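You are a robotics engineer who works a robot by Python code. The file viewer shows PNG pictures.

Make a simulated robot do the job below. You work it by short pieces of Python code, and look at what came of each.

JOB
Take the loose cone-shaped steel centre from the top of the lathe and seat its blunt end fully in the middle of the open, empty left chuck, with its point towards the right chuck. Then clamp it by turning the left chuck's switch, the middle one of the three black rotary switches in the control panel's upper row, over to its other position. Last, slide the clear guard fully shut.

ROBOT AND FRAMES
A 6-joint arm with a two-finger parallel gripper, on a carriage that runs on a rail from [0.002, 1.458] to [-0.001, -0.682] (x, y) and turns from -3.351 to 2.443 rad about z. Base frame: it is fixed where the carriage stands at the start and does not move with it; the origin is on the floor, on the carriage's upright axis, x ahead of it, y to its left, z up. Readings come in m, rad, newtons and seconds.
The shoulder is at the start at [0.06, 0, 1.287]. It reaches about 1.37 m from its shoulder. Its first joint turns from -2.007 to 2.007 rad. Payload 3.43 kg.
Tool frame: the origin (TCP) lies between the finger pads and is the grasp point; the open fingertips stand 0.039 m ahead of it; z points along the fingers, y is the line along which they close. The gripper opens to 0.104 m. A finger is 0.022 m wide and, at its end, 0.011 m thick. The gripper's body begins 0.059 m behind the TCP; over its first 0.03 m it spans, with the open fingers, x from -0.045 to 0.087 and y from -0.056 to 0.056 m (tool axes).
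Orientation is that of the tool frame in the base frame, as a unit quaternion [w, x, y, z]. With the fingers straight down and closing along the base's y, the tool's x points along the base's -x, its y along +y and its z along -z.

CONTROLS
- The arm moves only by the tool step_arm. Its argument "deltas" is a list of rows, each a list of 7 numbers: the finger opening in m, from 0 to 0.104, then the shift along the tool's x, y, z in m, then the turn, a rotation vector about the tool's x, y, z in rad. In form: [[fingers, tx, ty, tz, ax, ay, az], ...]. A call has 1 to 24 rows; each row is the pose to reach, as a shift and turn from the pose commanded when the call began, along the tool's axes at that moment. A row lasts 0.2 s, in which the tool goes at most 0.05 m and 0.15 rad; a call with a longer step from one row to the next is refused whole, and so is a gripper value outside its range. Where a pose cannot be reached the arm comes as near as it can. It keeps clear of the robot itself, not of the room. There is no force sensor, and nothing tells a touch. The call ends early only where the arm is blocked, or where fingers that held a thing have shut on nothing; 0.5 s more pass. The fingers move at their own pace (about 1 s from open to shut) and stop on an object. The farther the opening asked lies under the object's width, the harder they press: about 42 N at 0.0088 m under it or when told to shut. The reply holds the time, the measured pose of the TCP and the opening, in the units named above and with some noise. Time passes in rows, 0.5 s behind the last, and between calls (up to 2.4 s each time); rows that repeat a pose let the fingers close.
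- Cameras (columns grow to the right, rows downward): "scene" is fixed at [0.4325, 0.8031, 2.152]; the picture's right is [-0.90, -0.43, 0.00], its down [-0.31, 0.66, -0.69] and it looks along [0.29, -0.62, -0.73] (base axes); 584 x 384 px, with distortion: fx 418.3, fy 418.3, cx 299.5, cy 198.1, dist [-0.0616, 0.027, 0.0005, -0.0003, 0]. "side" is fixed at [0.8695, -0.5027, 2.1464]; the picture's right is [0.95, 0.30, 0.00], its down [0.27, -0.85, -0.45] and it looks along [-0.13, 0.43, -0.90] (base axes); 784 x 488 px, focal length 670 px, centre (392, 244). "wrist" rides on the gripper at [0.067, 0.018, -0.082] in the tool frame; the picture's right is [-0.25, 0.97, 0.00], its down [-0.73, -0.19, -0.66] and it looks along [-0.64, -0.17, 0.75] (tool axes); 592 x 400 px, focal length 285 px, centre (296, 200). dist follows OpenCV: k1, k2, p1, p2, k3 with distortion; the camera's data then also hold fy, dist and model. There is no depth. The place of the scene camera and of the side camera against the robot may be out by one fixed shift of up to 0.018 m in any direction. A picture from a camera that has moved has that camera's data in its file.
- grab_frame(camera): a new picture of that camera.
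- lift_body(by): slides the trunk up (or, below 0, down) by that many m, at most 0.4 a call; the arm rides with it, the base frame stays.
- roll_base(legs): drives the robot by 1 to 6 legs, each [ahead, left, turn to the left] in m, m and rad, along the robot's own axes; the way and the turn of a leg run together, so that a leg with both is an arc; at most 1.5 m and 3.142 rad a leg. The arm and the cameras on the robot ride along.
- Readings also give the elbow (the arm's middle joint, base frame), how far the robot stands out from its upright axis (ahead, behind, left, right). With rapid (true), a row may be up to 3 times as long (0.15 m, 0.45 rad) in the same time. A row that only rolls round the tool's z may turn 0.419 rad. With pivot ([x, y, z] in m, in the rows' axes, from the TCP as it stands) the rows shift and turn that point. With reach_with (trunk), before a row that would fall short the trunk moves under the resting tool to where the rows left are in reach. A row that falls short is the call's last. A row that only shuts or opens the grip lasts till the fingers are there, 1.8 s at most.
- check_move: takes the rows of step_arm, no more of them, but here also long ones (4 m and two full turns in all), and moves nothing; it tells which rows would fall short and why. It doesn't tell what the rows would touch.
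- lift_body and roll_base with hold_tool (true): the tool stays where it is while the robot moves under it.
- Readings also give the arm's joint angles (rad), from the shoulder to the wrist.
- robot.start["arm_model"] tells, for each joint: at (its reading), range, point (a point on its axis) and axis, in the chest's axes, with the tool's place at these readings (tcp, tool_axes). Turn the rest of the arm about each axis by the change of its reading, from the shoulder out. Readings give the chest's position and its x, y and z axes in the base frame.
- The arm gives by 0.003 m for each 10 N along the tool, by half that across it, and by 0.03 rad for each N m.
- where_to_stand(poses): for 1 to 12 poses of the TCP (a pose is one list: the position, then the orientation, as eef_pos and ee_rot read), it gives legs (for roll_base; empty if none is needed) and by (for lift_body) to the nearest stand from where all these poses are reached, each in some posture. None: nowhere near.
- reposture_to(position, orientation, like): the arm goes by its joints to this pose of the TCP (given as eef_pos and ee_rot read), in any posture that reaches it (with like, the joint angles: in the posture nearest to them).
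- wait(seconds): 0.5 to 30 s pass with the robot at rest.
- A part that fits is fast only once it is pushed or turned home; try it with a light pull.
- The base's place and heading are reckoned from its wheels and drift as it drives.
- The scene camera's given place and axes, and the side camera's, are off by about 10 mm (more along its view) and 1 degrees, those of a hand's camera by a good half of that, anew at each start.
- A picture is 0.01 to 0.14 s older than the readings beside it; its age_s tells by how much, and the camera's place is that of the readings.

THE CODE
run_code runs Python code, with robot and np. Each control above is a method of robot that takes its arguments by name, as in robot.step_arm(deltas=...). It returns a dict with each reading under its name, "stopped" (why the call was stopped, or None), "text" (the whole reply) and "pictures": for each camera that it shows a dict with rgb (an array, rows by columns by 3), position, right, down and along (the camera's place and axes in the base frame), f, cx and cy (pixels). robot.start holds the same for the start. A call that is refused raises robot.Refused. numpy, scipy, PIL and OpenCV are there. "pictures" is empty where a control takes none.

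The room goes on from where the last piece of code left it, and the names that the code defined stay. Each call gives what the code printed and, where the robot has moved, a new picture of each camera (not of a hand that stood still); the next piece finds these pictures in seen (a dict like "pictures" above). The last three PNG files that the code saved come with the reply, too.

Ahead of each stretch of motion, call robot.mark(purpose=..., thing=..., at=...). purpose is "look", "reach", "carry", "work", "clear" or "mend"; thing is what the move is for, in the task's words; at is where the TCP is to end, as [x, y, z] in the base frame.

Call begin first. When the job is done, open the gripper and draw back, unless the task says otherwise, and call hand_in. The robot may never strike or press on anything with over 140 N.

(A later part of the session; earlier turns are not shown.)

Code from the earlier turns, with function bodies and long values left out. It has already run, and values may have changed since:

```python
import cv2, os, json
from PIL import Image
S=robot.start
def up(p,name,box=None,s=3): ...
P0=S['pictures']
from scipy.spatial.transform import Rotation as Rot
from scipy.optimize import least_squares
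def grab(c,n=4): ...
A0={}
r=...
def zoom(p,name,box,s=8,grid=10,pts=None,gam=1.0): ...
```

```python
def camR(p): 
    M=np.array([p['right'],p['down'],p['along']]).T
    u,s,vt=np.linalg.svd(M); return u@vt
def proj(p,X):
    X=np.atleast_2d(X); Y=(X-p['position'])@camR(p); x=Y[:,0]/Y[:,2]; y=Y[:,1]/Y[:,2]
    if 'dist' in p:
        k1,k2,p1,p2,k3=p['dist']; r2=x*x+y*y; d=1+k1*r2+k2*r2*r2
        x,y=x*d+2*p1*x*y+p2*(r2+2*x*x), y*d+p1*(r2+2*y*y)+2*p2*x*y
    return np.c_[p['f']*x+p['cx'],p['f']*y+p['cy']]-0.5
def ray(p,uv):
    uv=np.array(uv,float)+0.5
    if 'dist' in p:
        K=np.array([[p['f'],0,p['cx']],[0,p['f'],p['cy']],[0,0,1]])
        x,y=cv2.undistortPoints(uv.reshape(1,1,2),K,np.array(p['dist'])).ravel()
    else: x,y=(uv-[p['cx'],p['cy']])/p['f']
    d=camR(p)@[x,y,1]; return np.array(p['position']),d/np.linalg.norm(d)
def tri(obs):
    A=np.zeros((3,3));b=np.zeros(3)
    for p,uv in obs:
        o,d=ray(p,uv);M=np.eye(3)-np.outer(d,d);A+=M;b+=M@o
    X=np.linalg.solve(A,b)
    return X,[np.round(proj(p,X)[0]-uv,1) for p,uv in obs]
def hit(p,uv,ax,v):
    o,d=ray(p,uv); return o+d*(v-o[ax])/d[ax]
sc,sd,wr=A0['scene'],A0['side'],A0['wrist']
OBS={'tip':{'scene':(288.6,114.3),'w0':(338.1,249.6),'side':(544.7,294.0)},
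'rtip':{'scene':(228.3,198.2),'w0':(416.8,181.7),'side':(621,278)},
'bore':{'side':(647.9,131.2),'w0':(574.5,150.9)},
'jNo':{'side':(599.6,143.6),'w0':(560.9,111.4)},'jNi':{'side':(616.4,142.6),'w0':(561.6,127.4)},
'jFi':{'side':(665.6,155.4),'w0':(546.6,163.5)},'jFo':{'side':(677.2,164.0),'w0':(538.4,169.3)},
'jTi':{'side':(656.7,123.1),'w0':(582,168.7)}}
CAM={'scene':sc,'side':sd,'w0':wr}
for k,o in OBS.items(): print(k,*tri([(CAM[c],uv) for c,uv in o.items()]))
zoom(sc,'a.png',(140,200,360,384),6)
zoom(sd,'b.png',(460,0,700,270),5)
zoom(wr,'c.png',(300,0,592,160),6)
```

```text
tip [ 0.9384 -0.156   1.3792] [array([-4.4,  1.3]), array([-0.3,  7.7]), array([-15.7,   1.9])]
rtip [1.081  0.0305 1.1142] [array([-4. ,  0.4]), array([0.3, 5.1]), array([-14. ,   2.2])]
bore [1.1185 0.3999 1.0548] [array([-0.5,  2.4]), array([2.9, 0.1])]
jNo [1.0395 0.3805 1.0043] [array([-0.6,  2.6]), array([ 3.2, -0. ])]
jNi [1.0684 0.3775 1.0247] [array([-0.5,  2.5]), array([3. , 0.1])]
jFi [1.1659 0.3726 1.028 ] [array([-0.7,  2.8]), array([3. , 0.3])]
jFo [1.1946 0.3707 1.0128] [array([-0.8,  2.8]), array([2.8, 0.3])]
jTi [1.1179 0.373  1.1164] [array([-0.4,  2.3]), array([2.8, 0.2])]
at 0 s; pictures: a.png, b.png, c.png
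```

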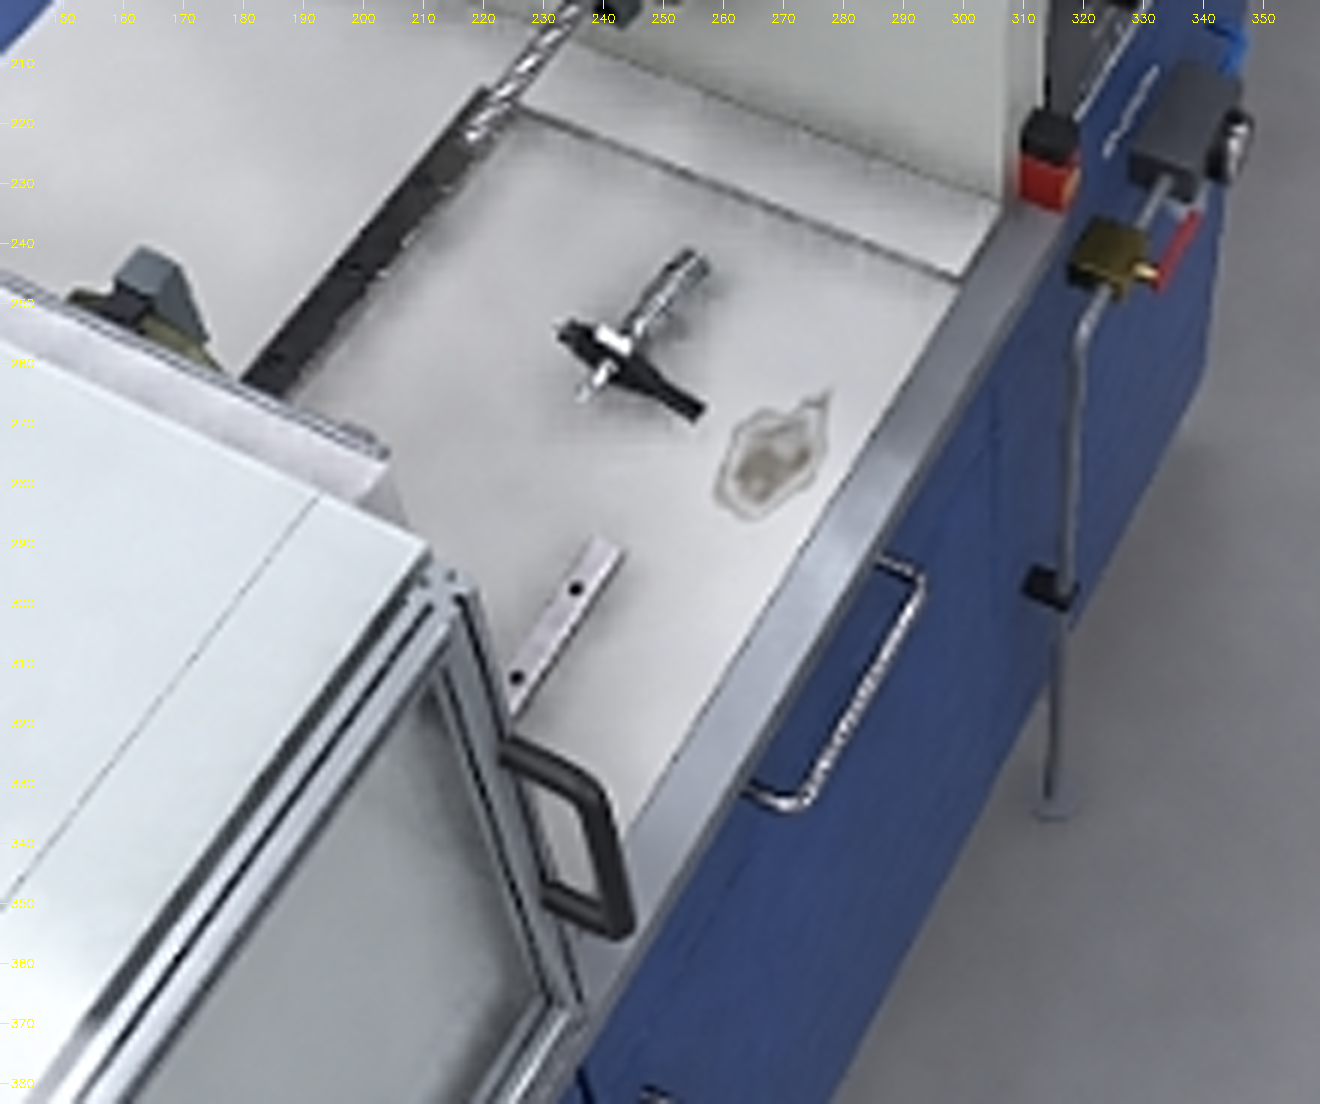

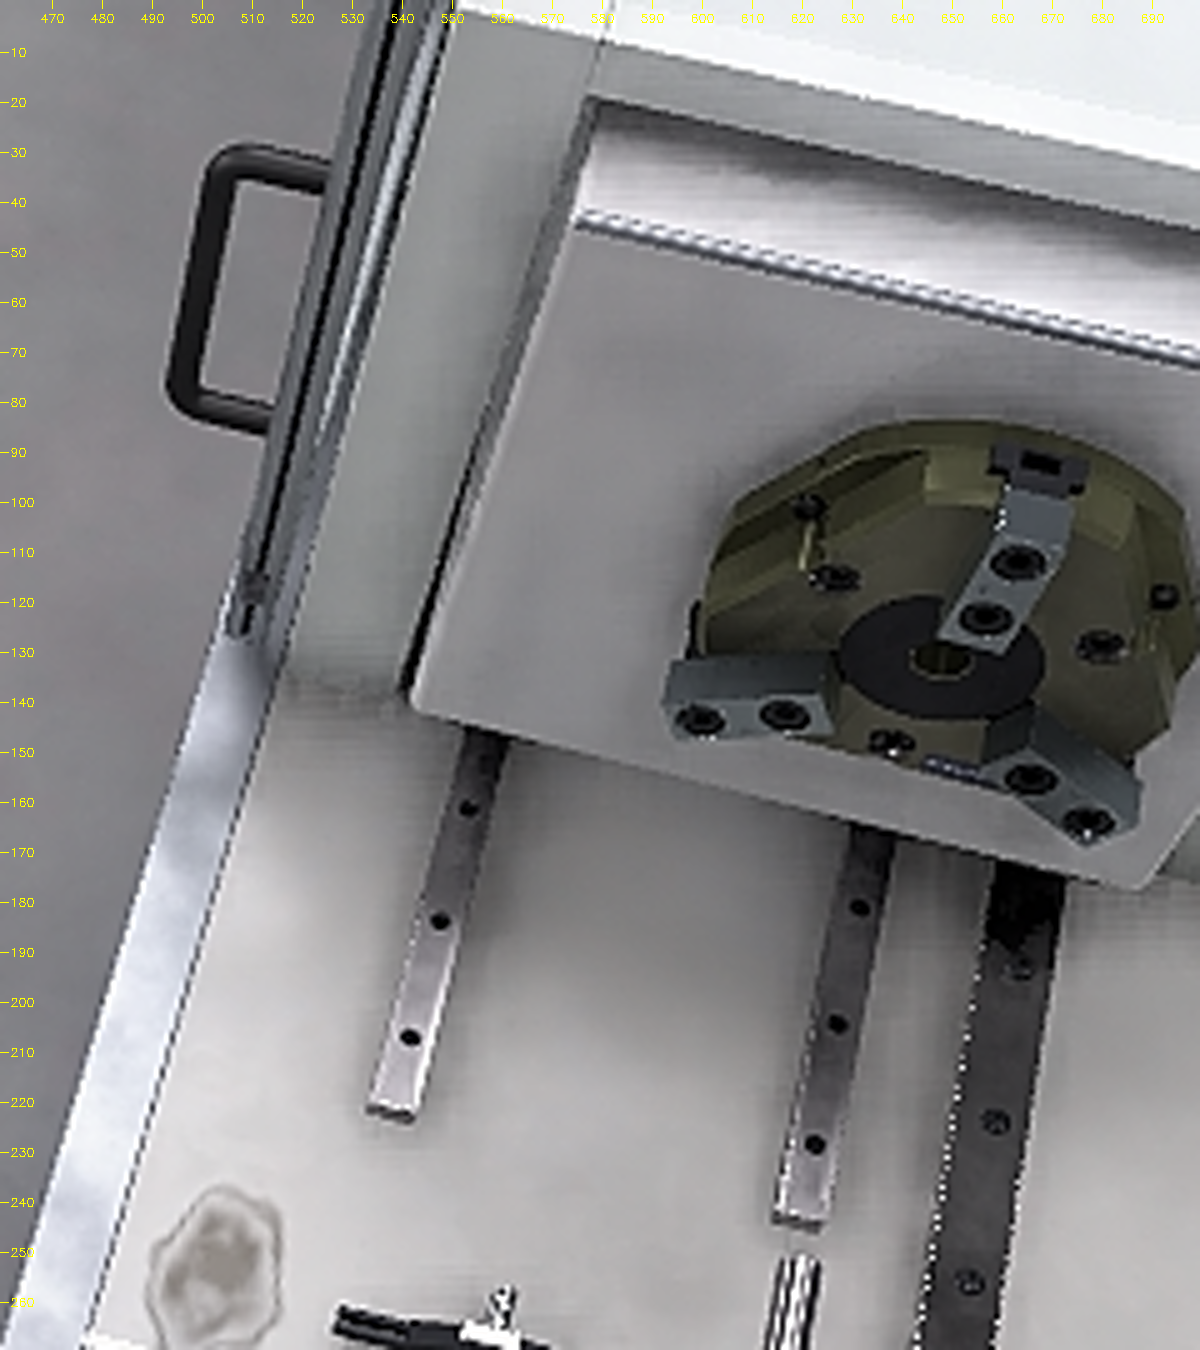

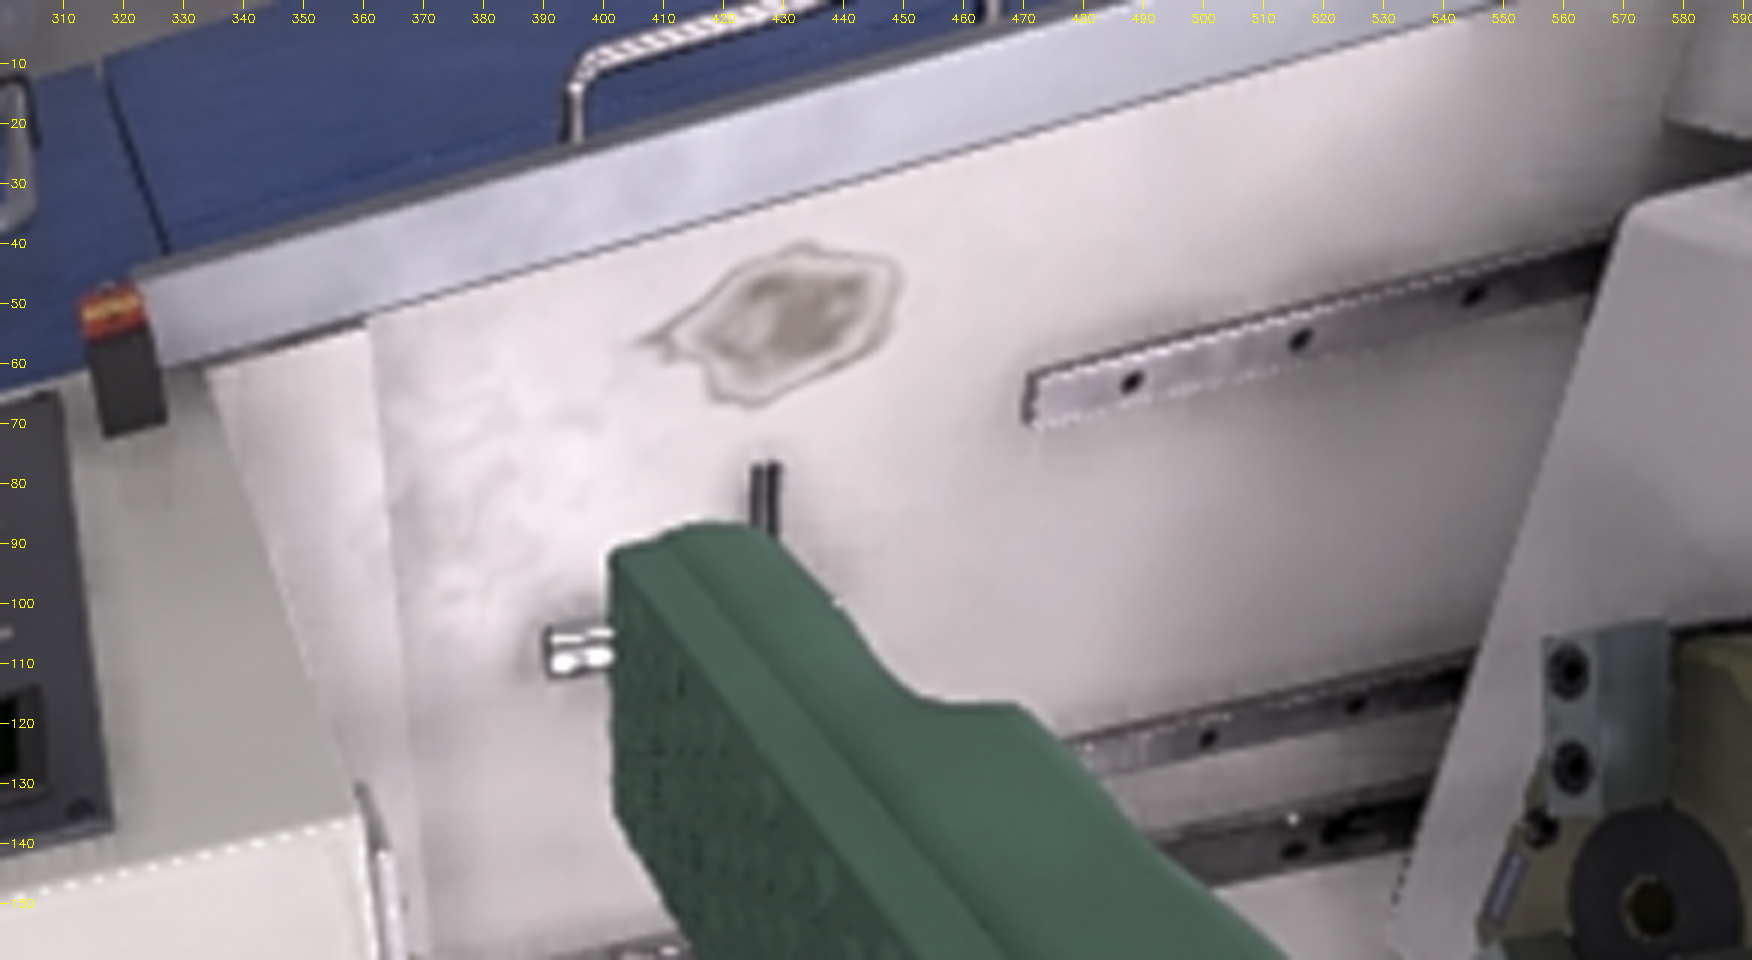

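```python
def pose(r): 
    q=r['ee_rot']; return np.array(r['eef_pos'],float),Rot.from_quat([q[1],q[2],q[3],q[0]]).as_matrix()
p0,R0=pose(S)
fp=np.array([[sx*.011,sy*(.052+t),.039] for sx in(-1,1) for sy in(-1,1) for t in(0,.011)])
W=p0+fp@R0.T
zoom(sc,'a.png',(265,40,415,130),11,pts=proj(sc,W))
zoom(sd,'b.png',(285,120,405,255),9,pts=proj(sd,W))
zoom(wr,'c.png',(60,20,340,340),5,pts=proj(wr,W))
print(np.c_[fp,proj(wr,W),proj(sd,W),proj(sc,W)])
```

```text
[[ -0.011   -0.052    0.039  206.7862 184.2315 329.5177 234.1507 364.0729
   94.1083]
 [ -0.011   -0.063    0.039  188.2351 188.2686 326.117  242.7585 365.3273
   92.1997]
 [ -0.011    0.052    0.039  407.6067 140.5288 359.6506 157.879  351.4161
  113.3671]
 [ -0.011    0.063    0.039  431.9701 135.2268 362.6388 150.3154 349.9871
  115.5416]
 [  0.011   -0.052    0.039  186.3057 149.7227 310.6139 228.8668 371.459
   95.9787]
 [  0.011   -0.063    0.039  166.1794 154.6216 307.1061 237.4065 372.6754
   94.0492]
 [  0.011    0.052    0.039  407.37    95.9146 341.7039 153.1786 359.1784
  115.4546]
 [  0.011    0.063    0.039  434.5933  89.2883 344.7878 145.671  357.7912
  117.6544]]
at 0 s; pictures: a.png, b.png, c.png
```

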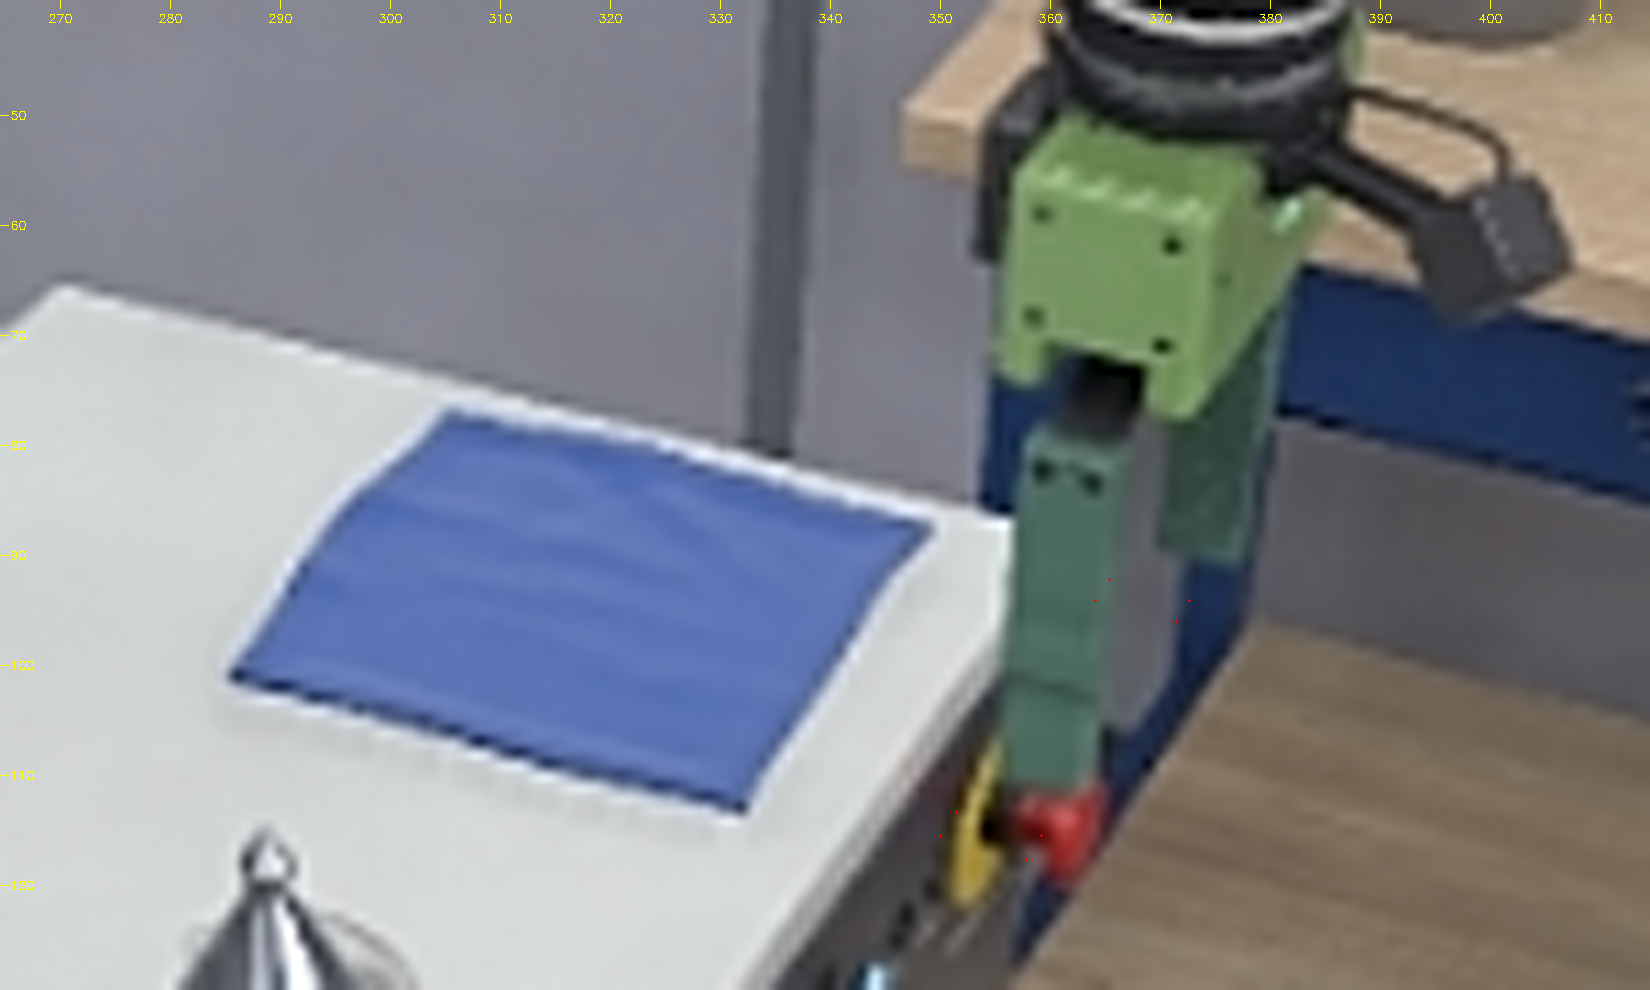

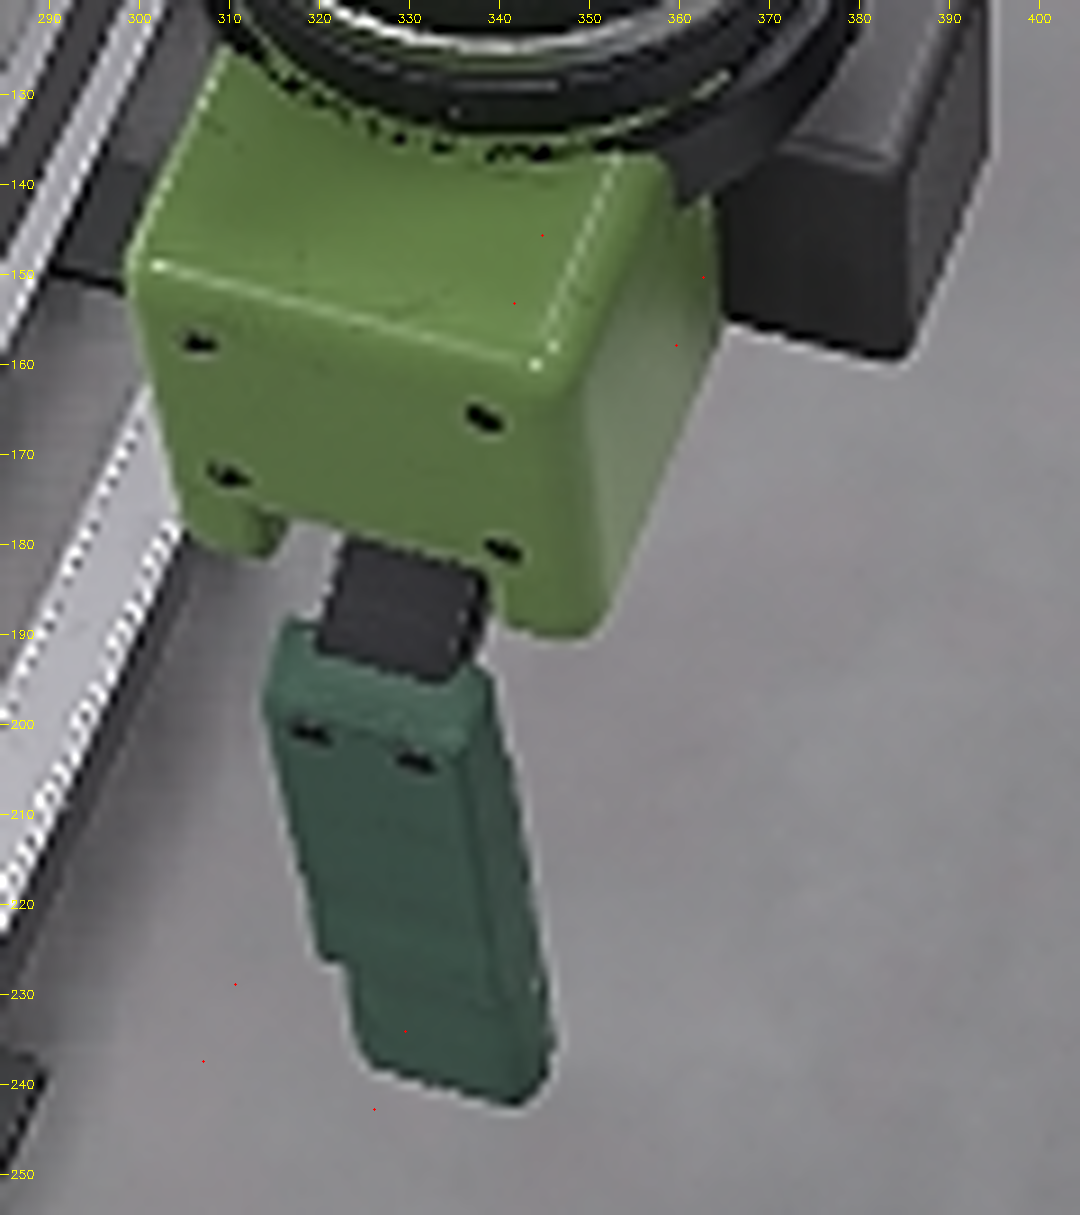

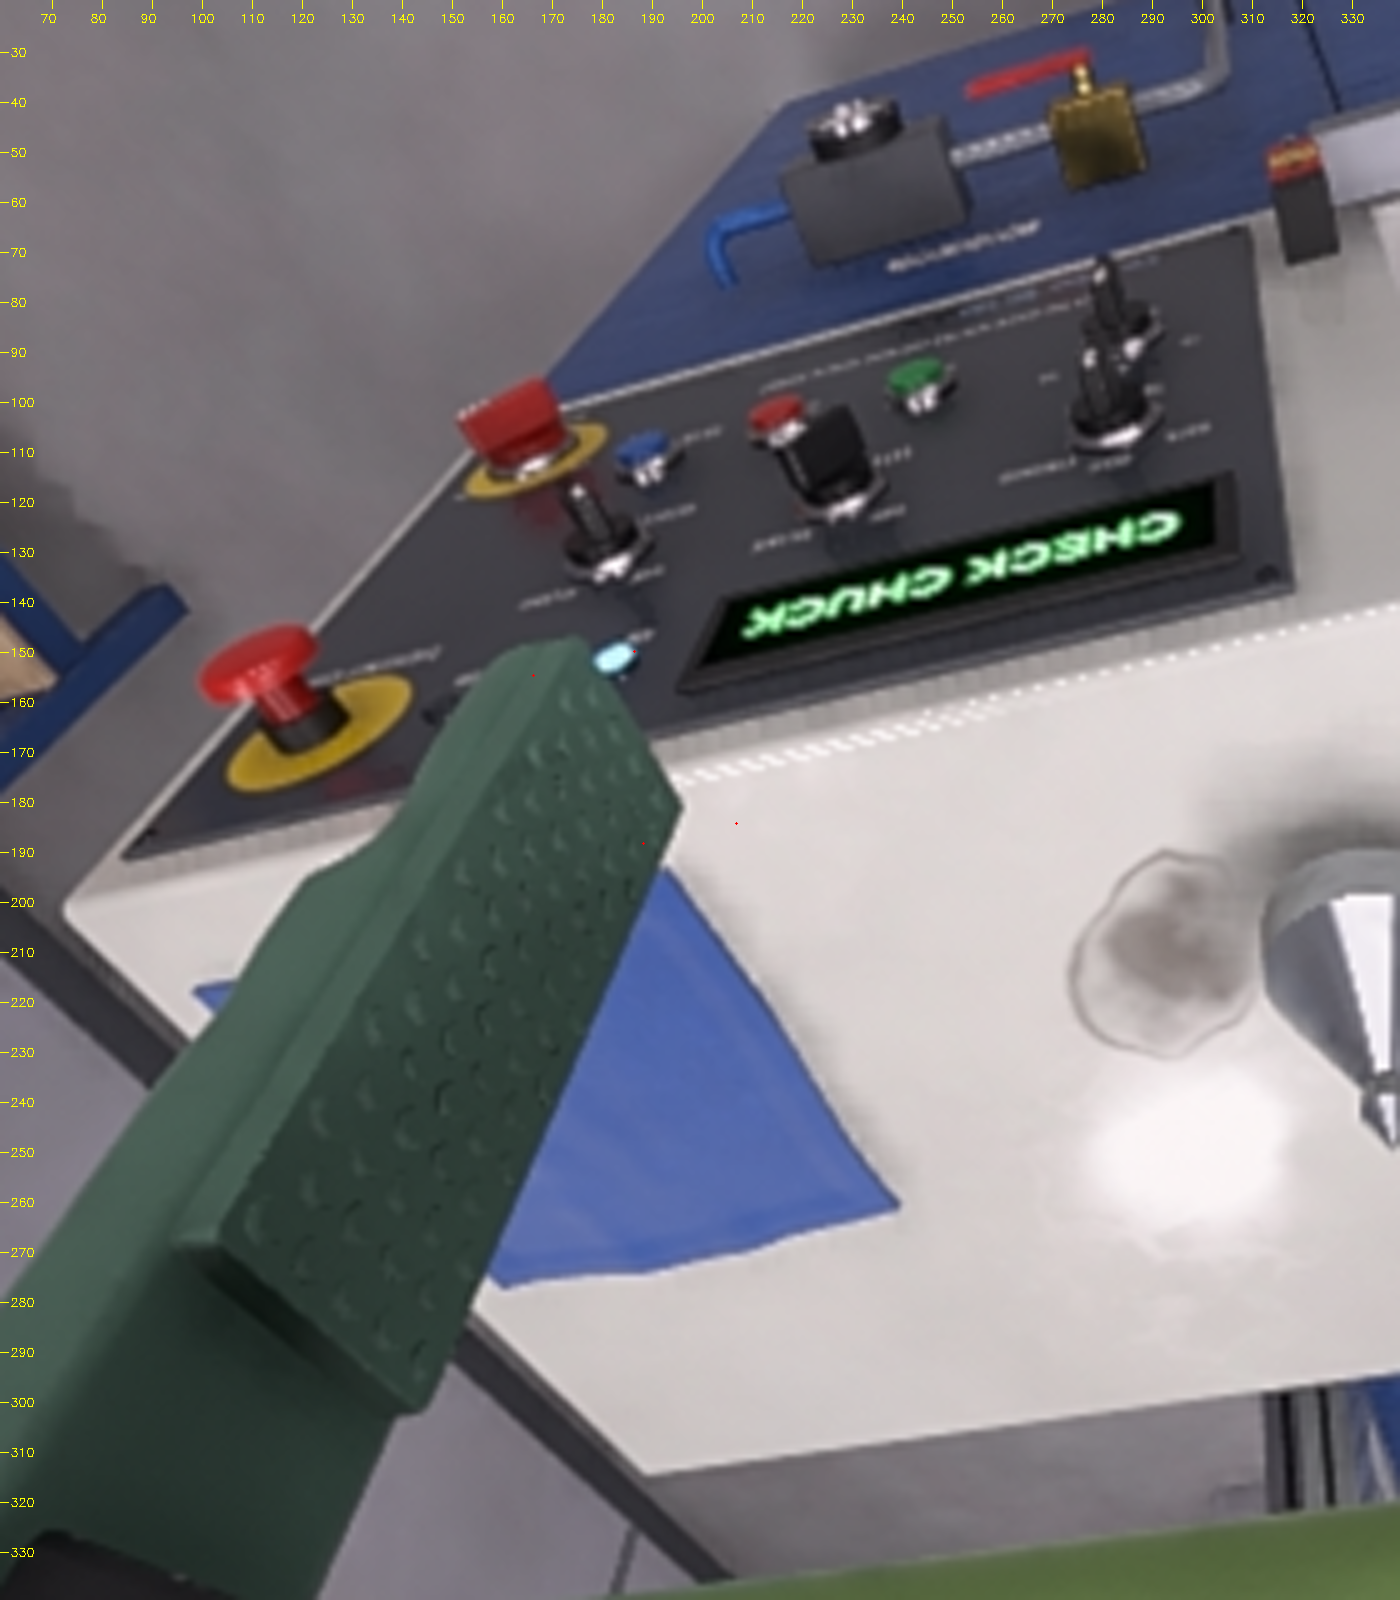

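```python
zoom(wr,'a.png',(340,70,592,320),6,pts=proj(wr,W),gam=.7)
zoom(sd,'b.png',(365,260,585,488),6)
zoom(sc,'c.png',(0,100,230,240),7)
```

```text
at 0 s; pictures: a.png, b.png, c.png
```

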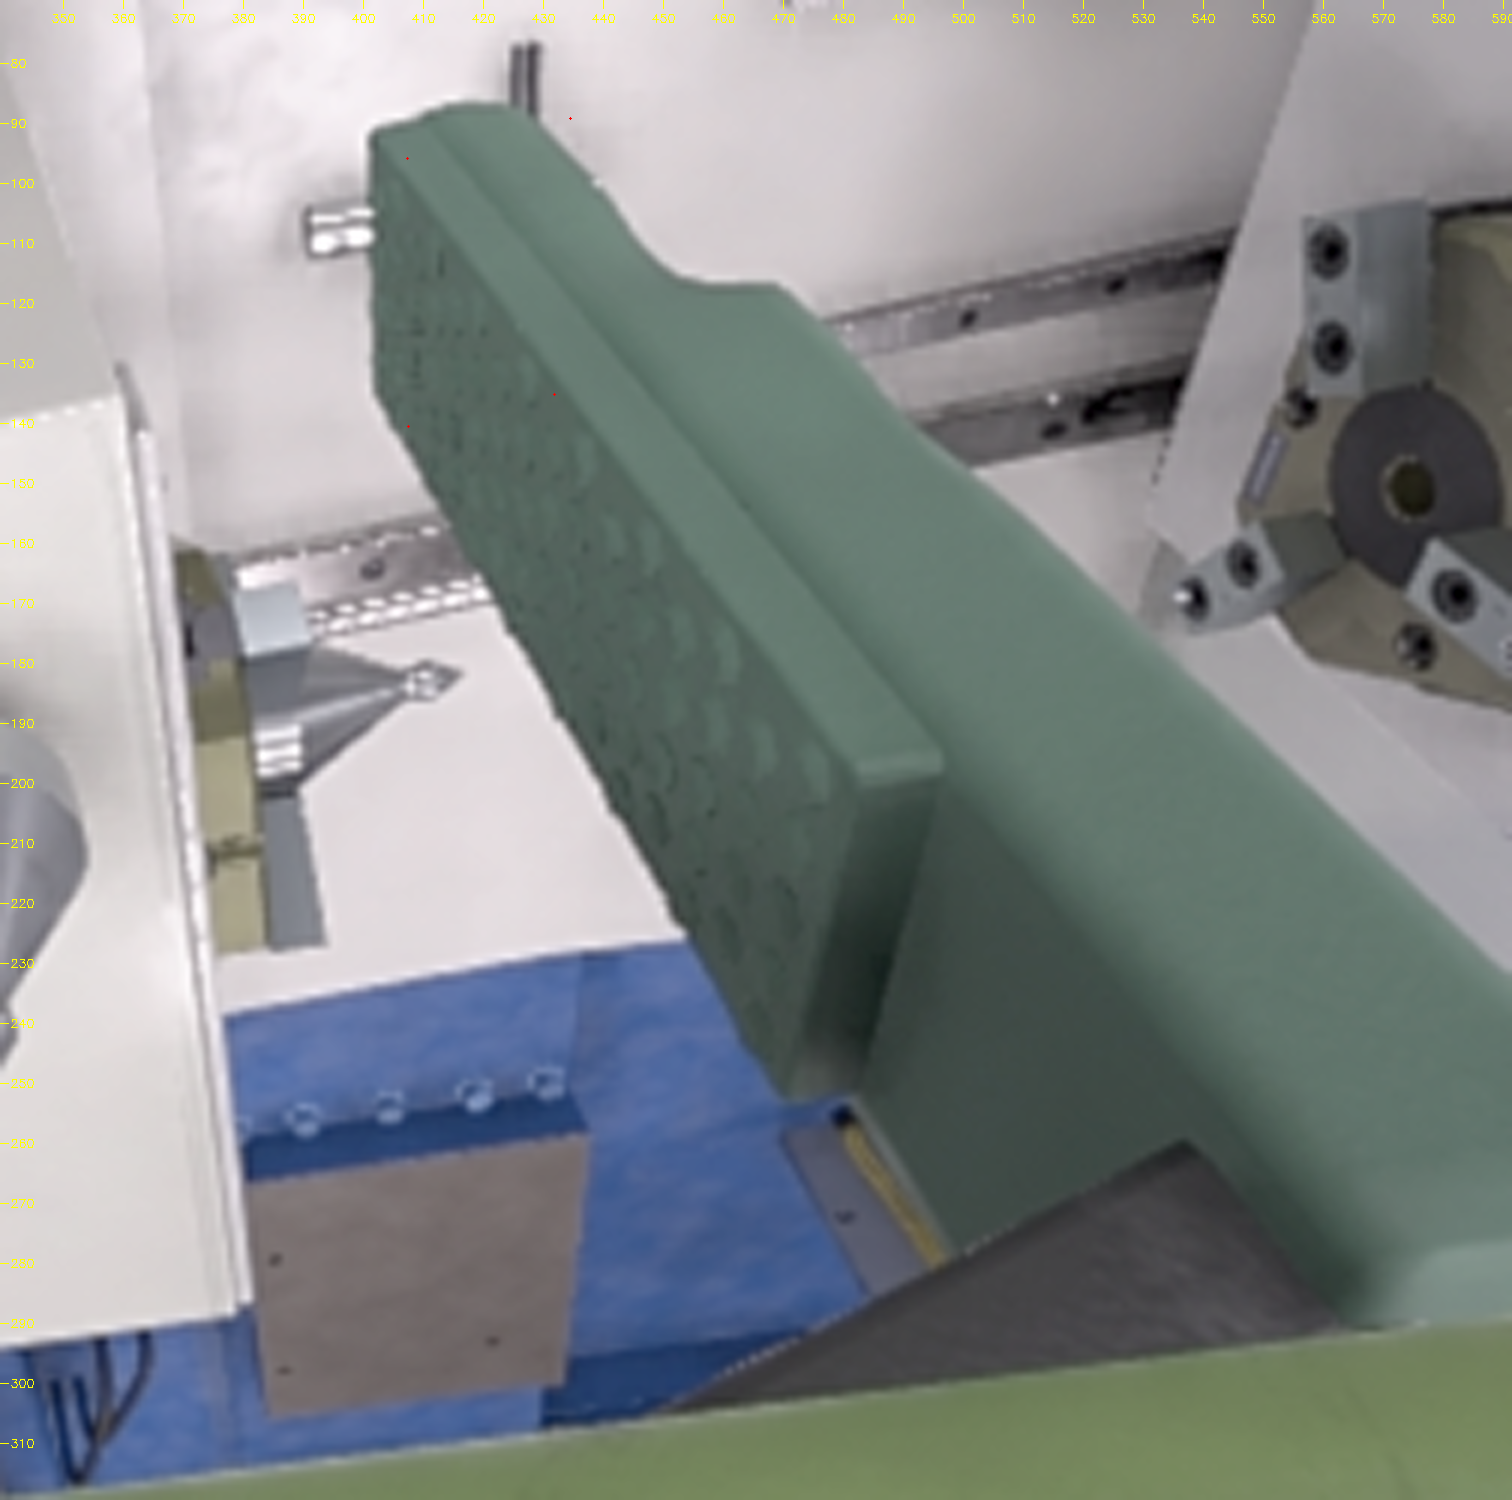

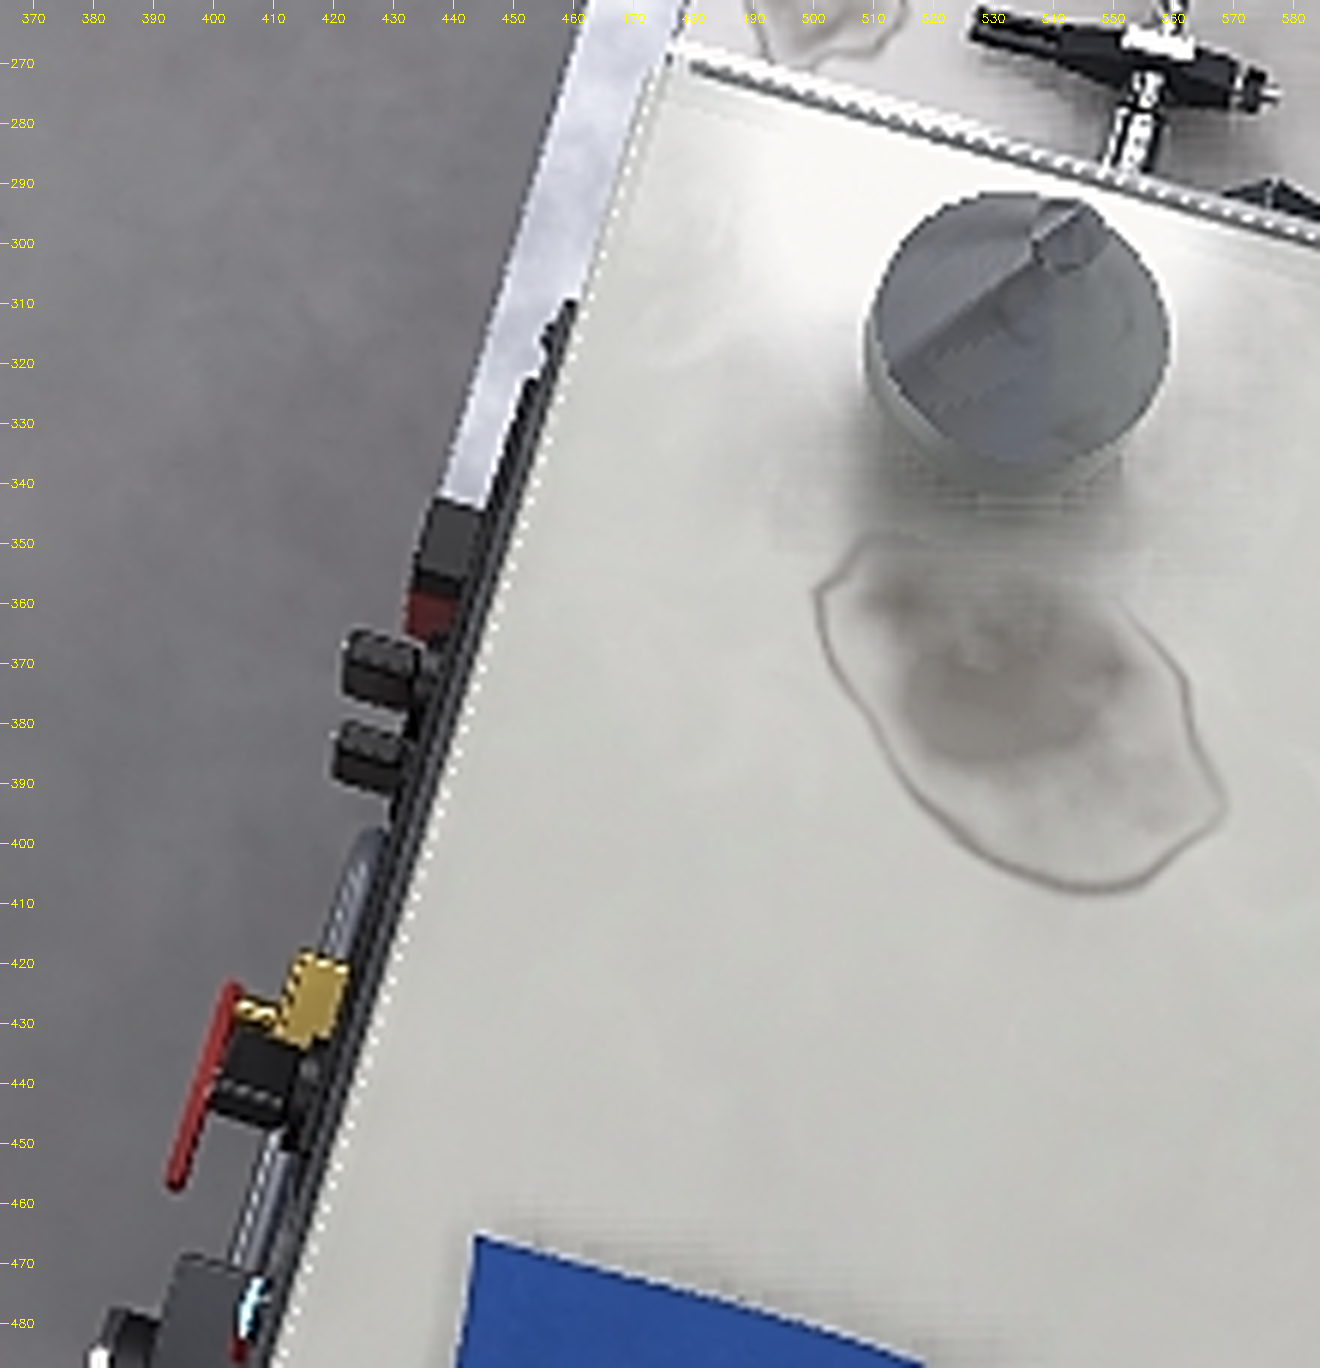

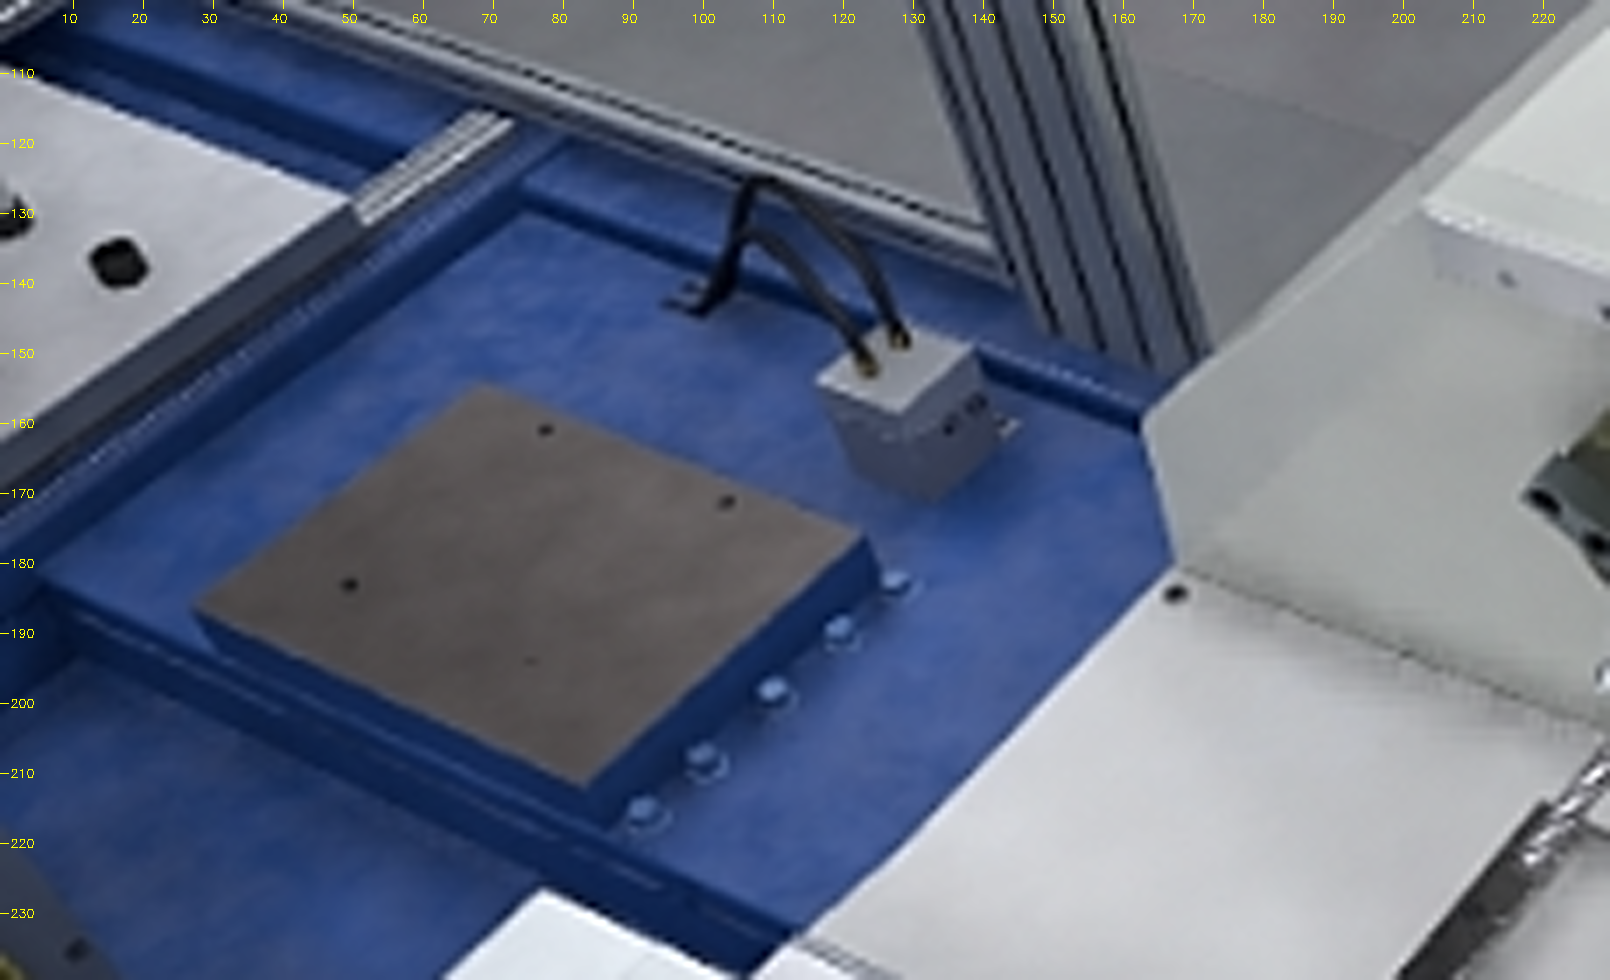

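```python
OBS.update({
'h1':{'scene':(235.5,297.6),'side':(541.6,207.0),'w0':(488.2,63.1)},
'h2':{'scene':(225.6,312.4),'side':(547.6,183.7),'w0':(516.2,56.0)},
'h3':{'side':(553.2,161.2),'w0':(545,48.7)},
'g2':{'side':(627.1,204.3),'w0':(500.9,122.4)},'g3':{'side':(631.5,181.0),'w0':(525.5,117)},
'cl1':{'scene':(332.6,113.2),'side':(443.6,465.3),'w0':(192.8,193.0)},
'cl2':{'scene':(285,101.0),'w0':(239.8,260.8)},'cl3':{'scene':(305.2,76.6),'w0':(160.2,277.2)},'cl4':{'scene':(349.6,87.2),'w0':(97.8,217.2)},
'pl1':{'scene':(103.3,171.3),'w0':(385.3,279.3)},'pl2':{'scene':(77.5,161),'w0':(386.7,297.8)},'pl3':{'scene':(49.5,183),'w0':(421.5,293)},
'pl4':{'scene':(83.2,212.1),'w0':(437.8,258.3)},'pl5':{'scene':(26.7,186.2),'w0':(433.4,299.8)},
'led':{'scene':(343.7,129.4),'w0':(182.3,151.0),'side':(406.2,477.5)},
'pc1':{'scene':(315.8,156.3),'w0':(318.5,138.0)},
'hc':{'scene':(270.3,65.2),'w0':(188.6,314.8)},
'grn':{'scene':(333.3,180.5),'w0':(242.5,94.5)},'red':{'scene':(339.6,170),'w0':(214.6,102)},
})
# mount of the wrist camera (given) in the tool frame
Rm=R0.T@camR(P0['wrist']); tm=R0.T@(P0['wrist']['position']-p0); print(tm,Rm)
def toolpose(p): R=camR(p)@Rm.T; return p['position']-R@tm,R
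TP={'w0':toolpose(wr)}
# tool-fixed points: (camera, toolpose key, function of shape g, pixel, sigma)
TO=[]
def pad(sx,sy,tip,w=.104): return lambda g:np.array([sx*g[0],sy*w/2,.039 if tip else g[1]])
for a,uv in[((1,-1,1),(176,147.5)),((-1,-1,1),(196.3,180.5)),((1,-1,0),(103.5,268)),((-1,-1,0),(144.5,301.5)),((1,1,1),(401,91.3)),((-1,1,1),(401.8,134.5)),((1,1,0),(482.5,198.5)),((-1,1,0),(470,253))]:
    TO.append(('w0','w0',pad(*a),uv,1.2))
TO+=[('scene','w0',lambda g:np.array([0,.062,.039]),(359.7,111.3),1),('scene','w0',lambda g:np.array([0,-.052,.039]),(373.6,90.2),1),('side','w0',lambda g:np.array([0,-.062,.039]),(334,240.8),1)]
def fs(sx,sy,w=.104): return lambda g:np.array([sx*g[2],sy*(w/2+g[3]),g[4]])
def bs(sx,sy,k): return lambda g:np.array([sx*g[5],sy*g[6],g[7+k]])
TO+=[('side','w0',fs(1,-1),(319,201),.5),('side','w0',fs(-1,-1),(330.6,204.2),.5),('scene','w0',fs(-1,1),(359.3,82.2),.5),('scene','w0',fs(1,1),(363.8,83.3),.5),
('side','w0',bs(1,-1,0),(306.6,157.6),.5),('side','w0',bs(-1,-1,0),(338.3,165.9),.5),('side','w0',bs(1,-1,1),(309.8,172.4),.5),('side','w0',bs(-1,-1,1),(340.3,180.7),.5),
('scene','w0',bs(-1,1,0),(359.3,59.0),.5),('scene','w0',bs(1,1,0),(371.1,61.8),.5),('scene','w0',bs(-1,1,1),(358.5,68.3),.5),('scene','w0',bs(1,1,1),(370.1,70.9),.5)]
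g0=np.array([.0108,-.015,.006,.02,-.04,.018,.056,-.1,-.07]); gs=np.array([.0005,.02,.01,.01,.02,.01,.003,.03,.03])
def corr(p,d):
    q=dict(p); R=camR(p); q['position']=p['position']+R@d[:3]; R=R@Rot.from_rotvec(d[3:6]).as_matrix()
    q['right'],q['down'],q['along']=R.T; return q
SIG={}
def BA(verbose=True):
    global D,G,LM,C,cov,names
    names=[k for k in OBS if len(OBS[k])>1]
    wn=[c for c in CAM if c[0]=='w']
    def cams(x):
        o={}
        for c,p in CAM.items():
            if c=='scene': o[c]=corr(p,x[0:6])
            elif c=='side': o[c]=corr(p,x[6:12])
            else:
                i=27+6*wn.index(c); o[c]=corr(corr(p,x[i:i+6]),x[12:18])
        return o
    n0=27+6*len(wn)
    byc={c:[(i,OBS[k][c],SIG.get(k,.6)) for i,k in enumerate(names) if c in OBS[k]] for c in CAM}
    def res(x):
        C=cams(x); g=x[18:27]; L=x[n0:].reshape(-1,3); r=[]
        for c,l in byc.items():
            if l: r.append(((proj(C[c],L[[a[0] for a in l]])-np.array([a[1] for a in l]))/np.array([a[2] for a in l])[:,None]).ravel())
        for c,k,f,uv,s in TO:
            p,R=TP[k]; cc=C[c] if c[0]!='w' else corr(CAM[c],x[12:18])
            r.append((proj(cc,p+R@f(g))[0]-uv)/s)
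        r=np.concatenate(r); r=np.sign(r)*np.sqrt(2*4*(np.sqrt(1+r*r/4)-1))
        pr=np.r_[x[:12]/np.tile([.012,.012,.018,.015,.015,.015],2),x[12:18]/[.005,.005,.007,.008,.008,.008],(g-g0)/gs,x[27:n0]/np.tile([.0004]*3+[.001]*3,len(wn))]
        return np.r_[r,pr]
    x0=np.r_[np.zeros(18),g0,np.zeros(6*len(wn)),np.concatenate([tri([(CAM[c],uv) for c,uv in OBS[k].items()])[0] for k in names])]
    s=least_squares(res,x0,x_scale=.01); x=s.x; cov=np.linalg.inv(s.jac.T@s.jac); sd_=np.sqrt(np.diag(cov))
    D={'scene':x[:6],'side':x[6:12],'wrist':x[12:18]};G=x[18:27];C=cams(x);LM=dict(zip(names,x[n0:].reshape(-1,3)))
    print('cost',s.cost,len(s.fun)-len(x),D,'\nsd wrist',sd_[12:18],'\nG',G)
    if verbose:
        for i,k in enumerate(names): print(k,LM[k],sd_[n0+3*i:n0+3*i+3],{c:tuple(np.round(proj(C[c],LM[k])[0]-uv,1).tolist()) for c,uv in OBS[k].items()})
BA()
for c,k,f,uv,s in TO: print(c,np.round(proj(C[c],TP[k][0]+TP[k][1]@f(G))[0]-uv,1),end='; ')
for i in range(3):
    r=robot.grab_frame(camera='wrist'); print(r.keys(),r['pictures']['wrist']['position'],r['pictures']['wrist']['along'])
```

```text
[ 0.0679  0.0183 -0.0811] [[-0.2548 -0.7288 -0.6356]
 [ 0.967  -0.1898 -0.17  ]
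 [ 0.0032 -0.6579  0.7531]]
cost 7.3642913569363655 85 {'scene': array([ 0.0049,  0.0096,  0.0131, -0.0009, -0.0132, -0.0049]), 'side': array([-0.014 , -0.0006,  0.0132,  0.0006, -0.0081,  0.0017]), 'wrist': array([ 0.0034,  0.0013,  0.0033, -0.    ,  0.0031,  0.0042])} 
sd wrist [0.0006 0.0006 0.0005 0.0038 0.0043 0.0025] 
G [ 0.0103 -0.0291  0.0059  0.0141 -0.0487  0.0149  0.0563 -0.1044 -0.08  ]
tip [ 0.9338 -0.15    1.3724] [0.0027 0.0014 0.0022] {'scene': (0.3, 0.2), 'w0': (0.1, 0.1), 'side': (0.0, 0.1)}
rtip [1.0763 0.0371 1.1077] [0.0048 0.0032 0.0054] {'scene': (-0.2, -0.2), 'w0': (0.5, 0.1), 'side': (-0.2, 0.4)}
bore [1.0786 0.352  1.1053] [0.0057 0.0063 0.0066] {'side': (-0.0, 0.1), 'w0': (0.1, 0.0)}
jNo [1.0032 0.3299 1.0641] [0.0051 0.0062 0.0072] {'side': (-0.0, 0.0), 'w0': (0.0, 0.0)}
jNi [1.0309 0.3291 1.0804] [0.0053 0.0061 0.0069] {'side': (0.0, -0.1), 'w0': (-0.1, -0.0)}
jFi [1.1239 0.329  1.0779] [0.0061 0.0062 0.007 ] {'side': (-0.0, 0.0), 'w0': (0.0, 0.0)}
jFo [1.1512 0.3281 1.0626] [0.0064 0.0063 0.0072] {'side': (0.0, -0.1), 'w0': (-0.1, -0.0)}
jTi [1.0792 0.329  1.1601] [0.0055 0.0059 0.0058] {'side': (-0.0, 0.0), 'w0': (0.0, 0.0)}
h1 [0.9365 0.2594 0.902 ] [0.0045 0.0051 0.0082] {'scene': (0.1, 0.0), 'side': (0.1, -0.1), 'w0': (-0.1, -0.0)}
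h2 [0.9368 0.3198 0.9016] [0.0046 0.0057 0.0083] {'scene': (0.0, 0.1), 'side': (-0.0, -0.1), 'w0': (-0.0, 0.1)}
h3 [0.9371 0.3806 0.9006] [0.0051 0.0077 0.0105] {'side': (-0.0, 0.0), 'w0': (0.0, 0.0)}
g2 [1.1073 0.3196 0.9011] [0.0064 0.0067 0.0097] {'side': (0.0, -0.1), 'w0': (-0.1, -0.0)}
g3 [1.1077 0.3804 0.9006] [0.0066 0.0075 0.01  ] {'side': (0.0, -0.0), 'w0': (-0.0, -0.0)}
cl1 [ 0.8717 -0.363   1.2608] [0.0024 0.0025 0.0034] {'scene': (-0.3, -0.1), 'side': (-0.1, 0.0), 'w0': (-0.0, -0.0)}
cl2 [ 1.059  -0.358   1.2601] [0.0058 0.0042 0.0052] {'scene': (0.0, 0.2), 'w0': (-0.0, 0.1)}
cl3 [ 1.0637 -0.5409  1.2639] [0.0074 0.0079 0.0065] {'scene': (0.0, 0.0), 'w0': (-0.0, 0.0)}
cl4 [ 0.8764 -0.5438  1.2644] [0.0065 0.0115 0.0094] {'scene': (0.0, 0.0), 'w0': (-0.0, 0.0)}
pl1 [ 1.8033 -0.0197  0.8901] [0.0156 0.006  0.0111] {'scene': (0.0, 0.1), 'w0': (-0.0, 0.1)}
pl2 [ 1.9659 -0.0211  0.8891] [0.0181 0.0066 0.0116] {'scene': (-0.0, -0.1), 'w0': (0.0, -0.1)}
pl3 [1.9649 0.1401 0.8905] [0.0178 0.0069 0.0114] {'scene': (0.1, 0.2), 'w0': (-0.0, 0.2)}
pl4 [1.7023 0.198  0.8906] [0.0139 0.0064 0.0105] {'scene': (-0.0, -0.1), 'w0': (0.0, -0.1)}
pl5 [2.0414 0.198  0.8912] [0.019  0.0074 0.0116] {'scene': (0.0, 0.0), 'w0': (-0.0, 0.0)}
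led [ 0.83   -0.3817  1.1903] [0.0023 0.0028 0.0041] {'scene': (0.1, -0.2), 'w0': (-0.2, -0.3), 'side': (0.3, -0.1)}
pc1 [ 0.8388 -0.1483  1.2388] [0.0027 0.0017 0.0044] {'scene': (-0.2, -0.1), 'w0': (-0.0, -0.1)}
hc [ 1.2389 -0.5713  1.2574] [0.0091 0.0079 0.0063] {'scene': (0.0, -0.1), 'w0': (0.0, -0.1)}
grn [ 0.8261 -0.2969  1.003 ] [0.0034 0.0036 0.0083] {'scene': (-0.1, -0.1), 'w0': (-0.0, -0.1)}
red [ 0.8258 -0.3617  1.004 ] [0.0036 0.0045 0.0089] {'scene': (0.0, 0.0), 'w0': (0.0, 0.0)}
w0 [-0.2  0. ]; w0 [0.3 0.4]; w0 [-0.1 -0.6]; w0 [0.3 0.8]; w0 [-0.4 -0.1]; w0 [-0.3  0.2]; w0 [-0.7  0.6]; w0 [ 0.  -0.2]; scene [-0.9  0.2]; scene [-0.7  0. ]; side [ 0.1 -0.5]; side [-0.1 -0. ]; side [-0.1 -0.1]; scene [0.1 0.1]; scene [0.  0.1]; side [-0.  0.]; side [-0.  0.]; side [0.  0.1]; side [ 0.1 -0.1]; scene [0.2 0. ]; scene [ 0.1 -0.1]; scene [ 0.  -0.1]; scene [-0.  0.]; dict_keys(['stopped', 'text', 'taken', 'pictures']) [ 0.6256 -0.1324  1.6154] [ 0.636  -0.1672 -0.7534]
dict_keys(['stopped', 'text', 'taken', 'pictures']) [ 0.6256 -0.1324  1.6154] [ 0.636  -0.1672 -0.7534]
dict_keys(['stopped', 'text', 'taken', 'pictures']) [ 0.6256 -0.1324  1.6154] [ 0.636  -0.1672 -0.7534]
at 0 s; pictures: none, as the robot has not moved
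```

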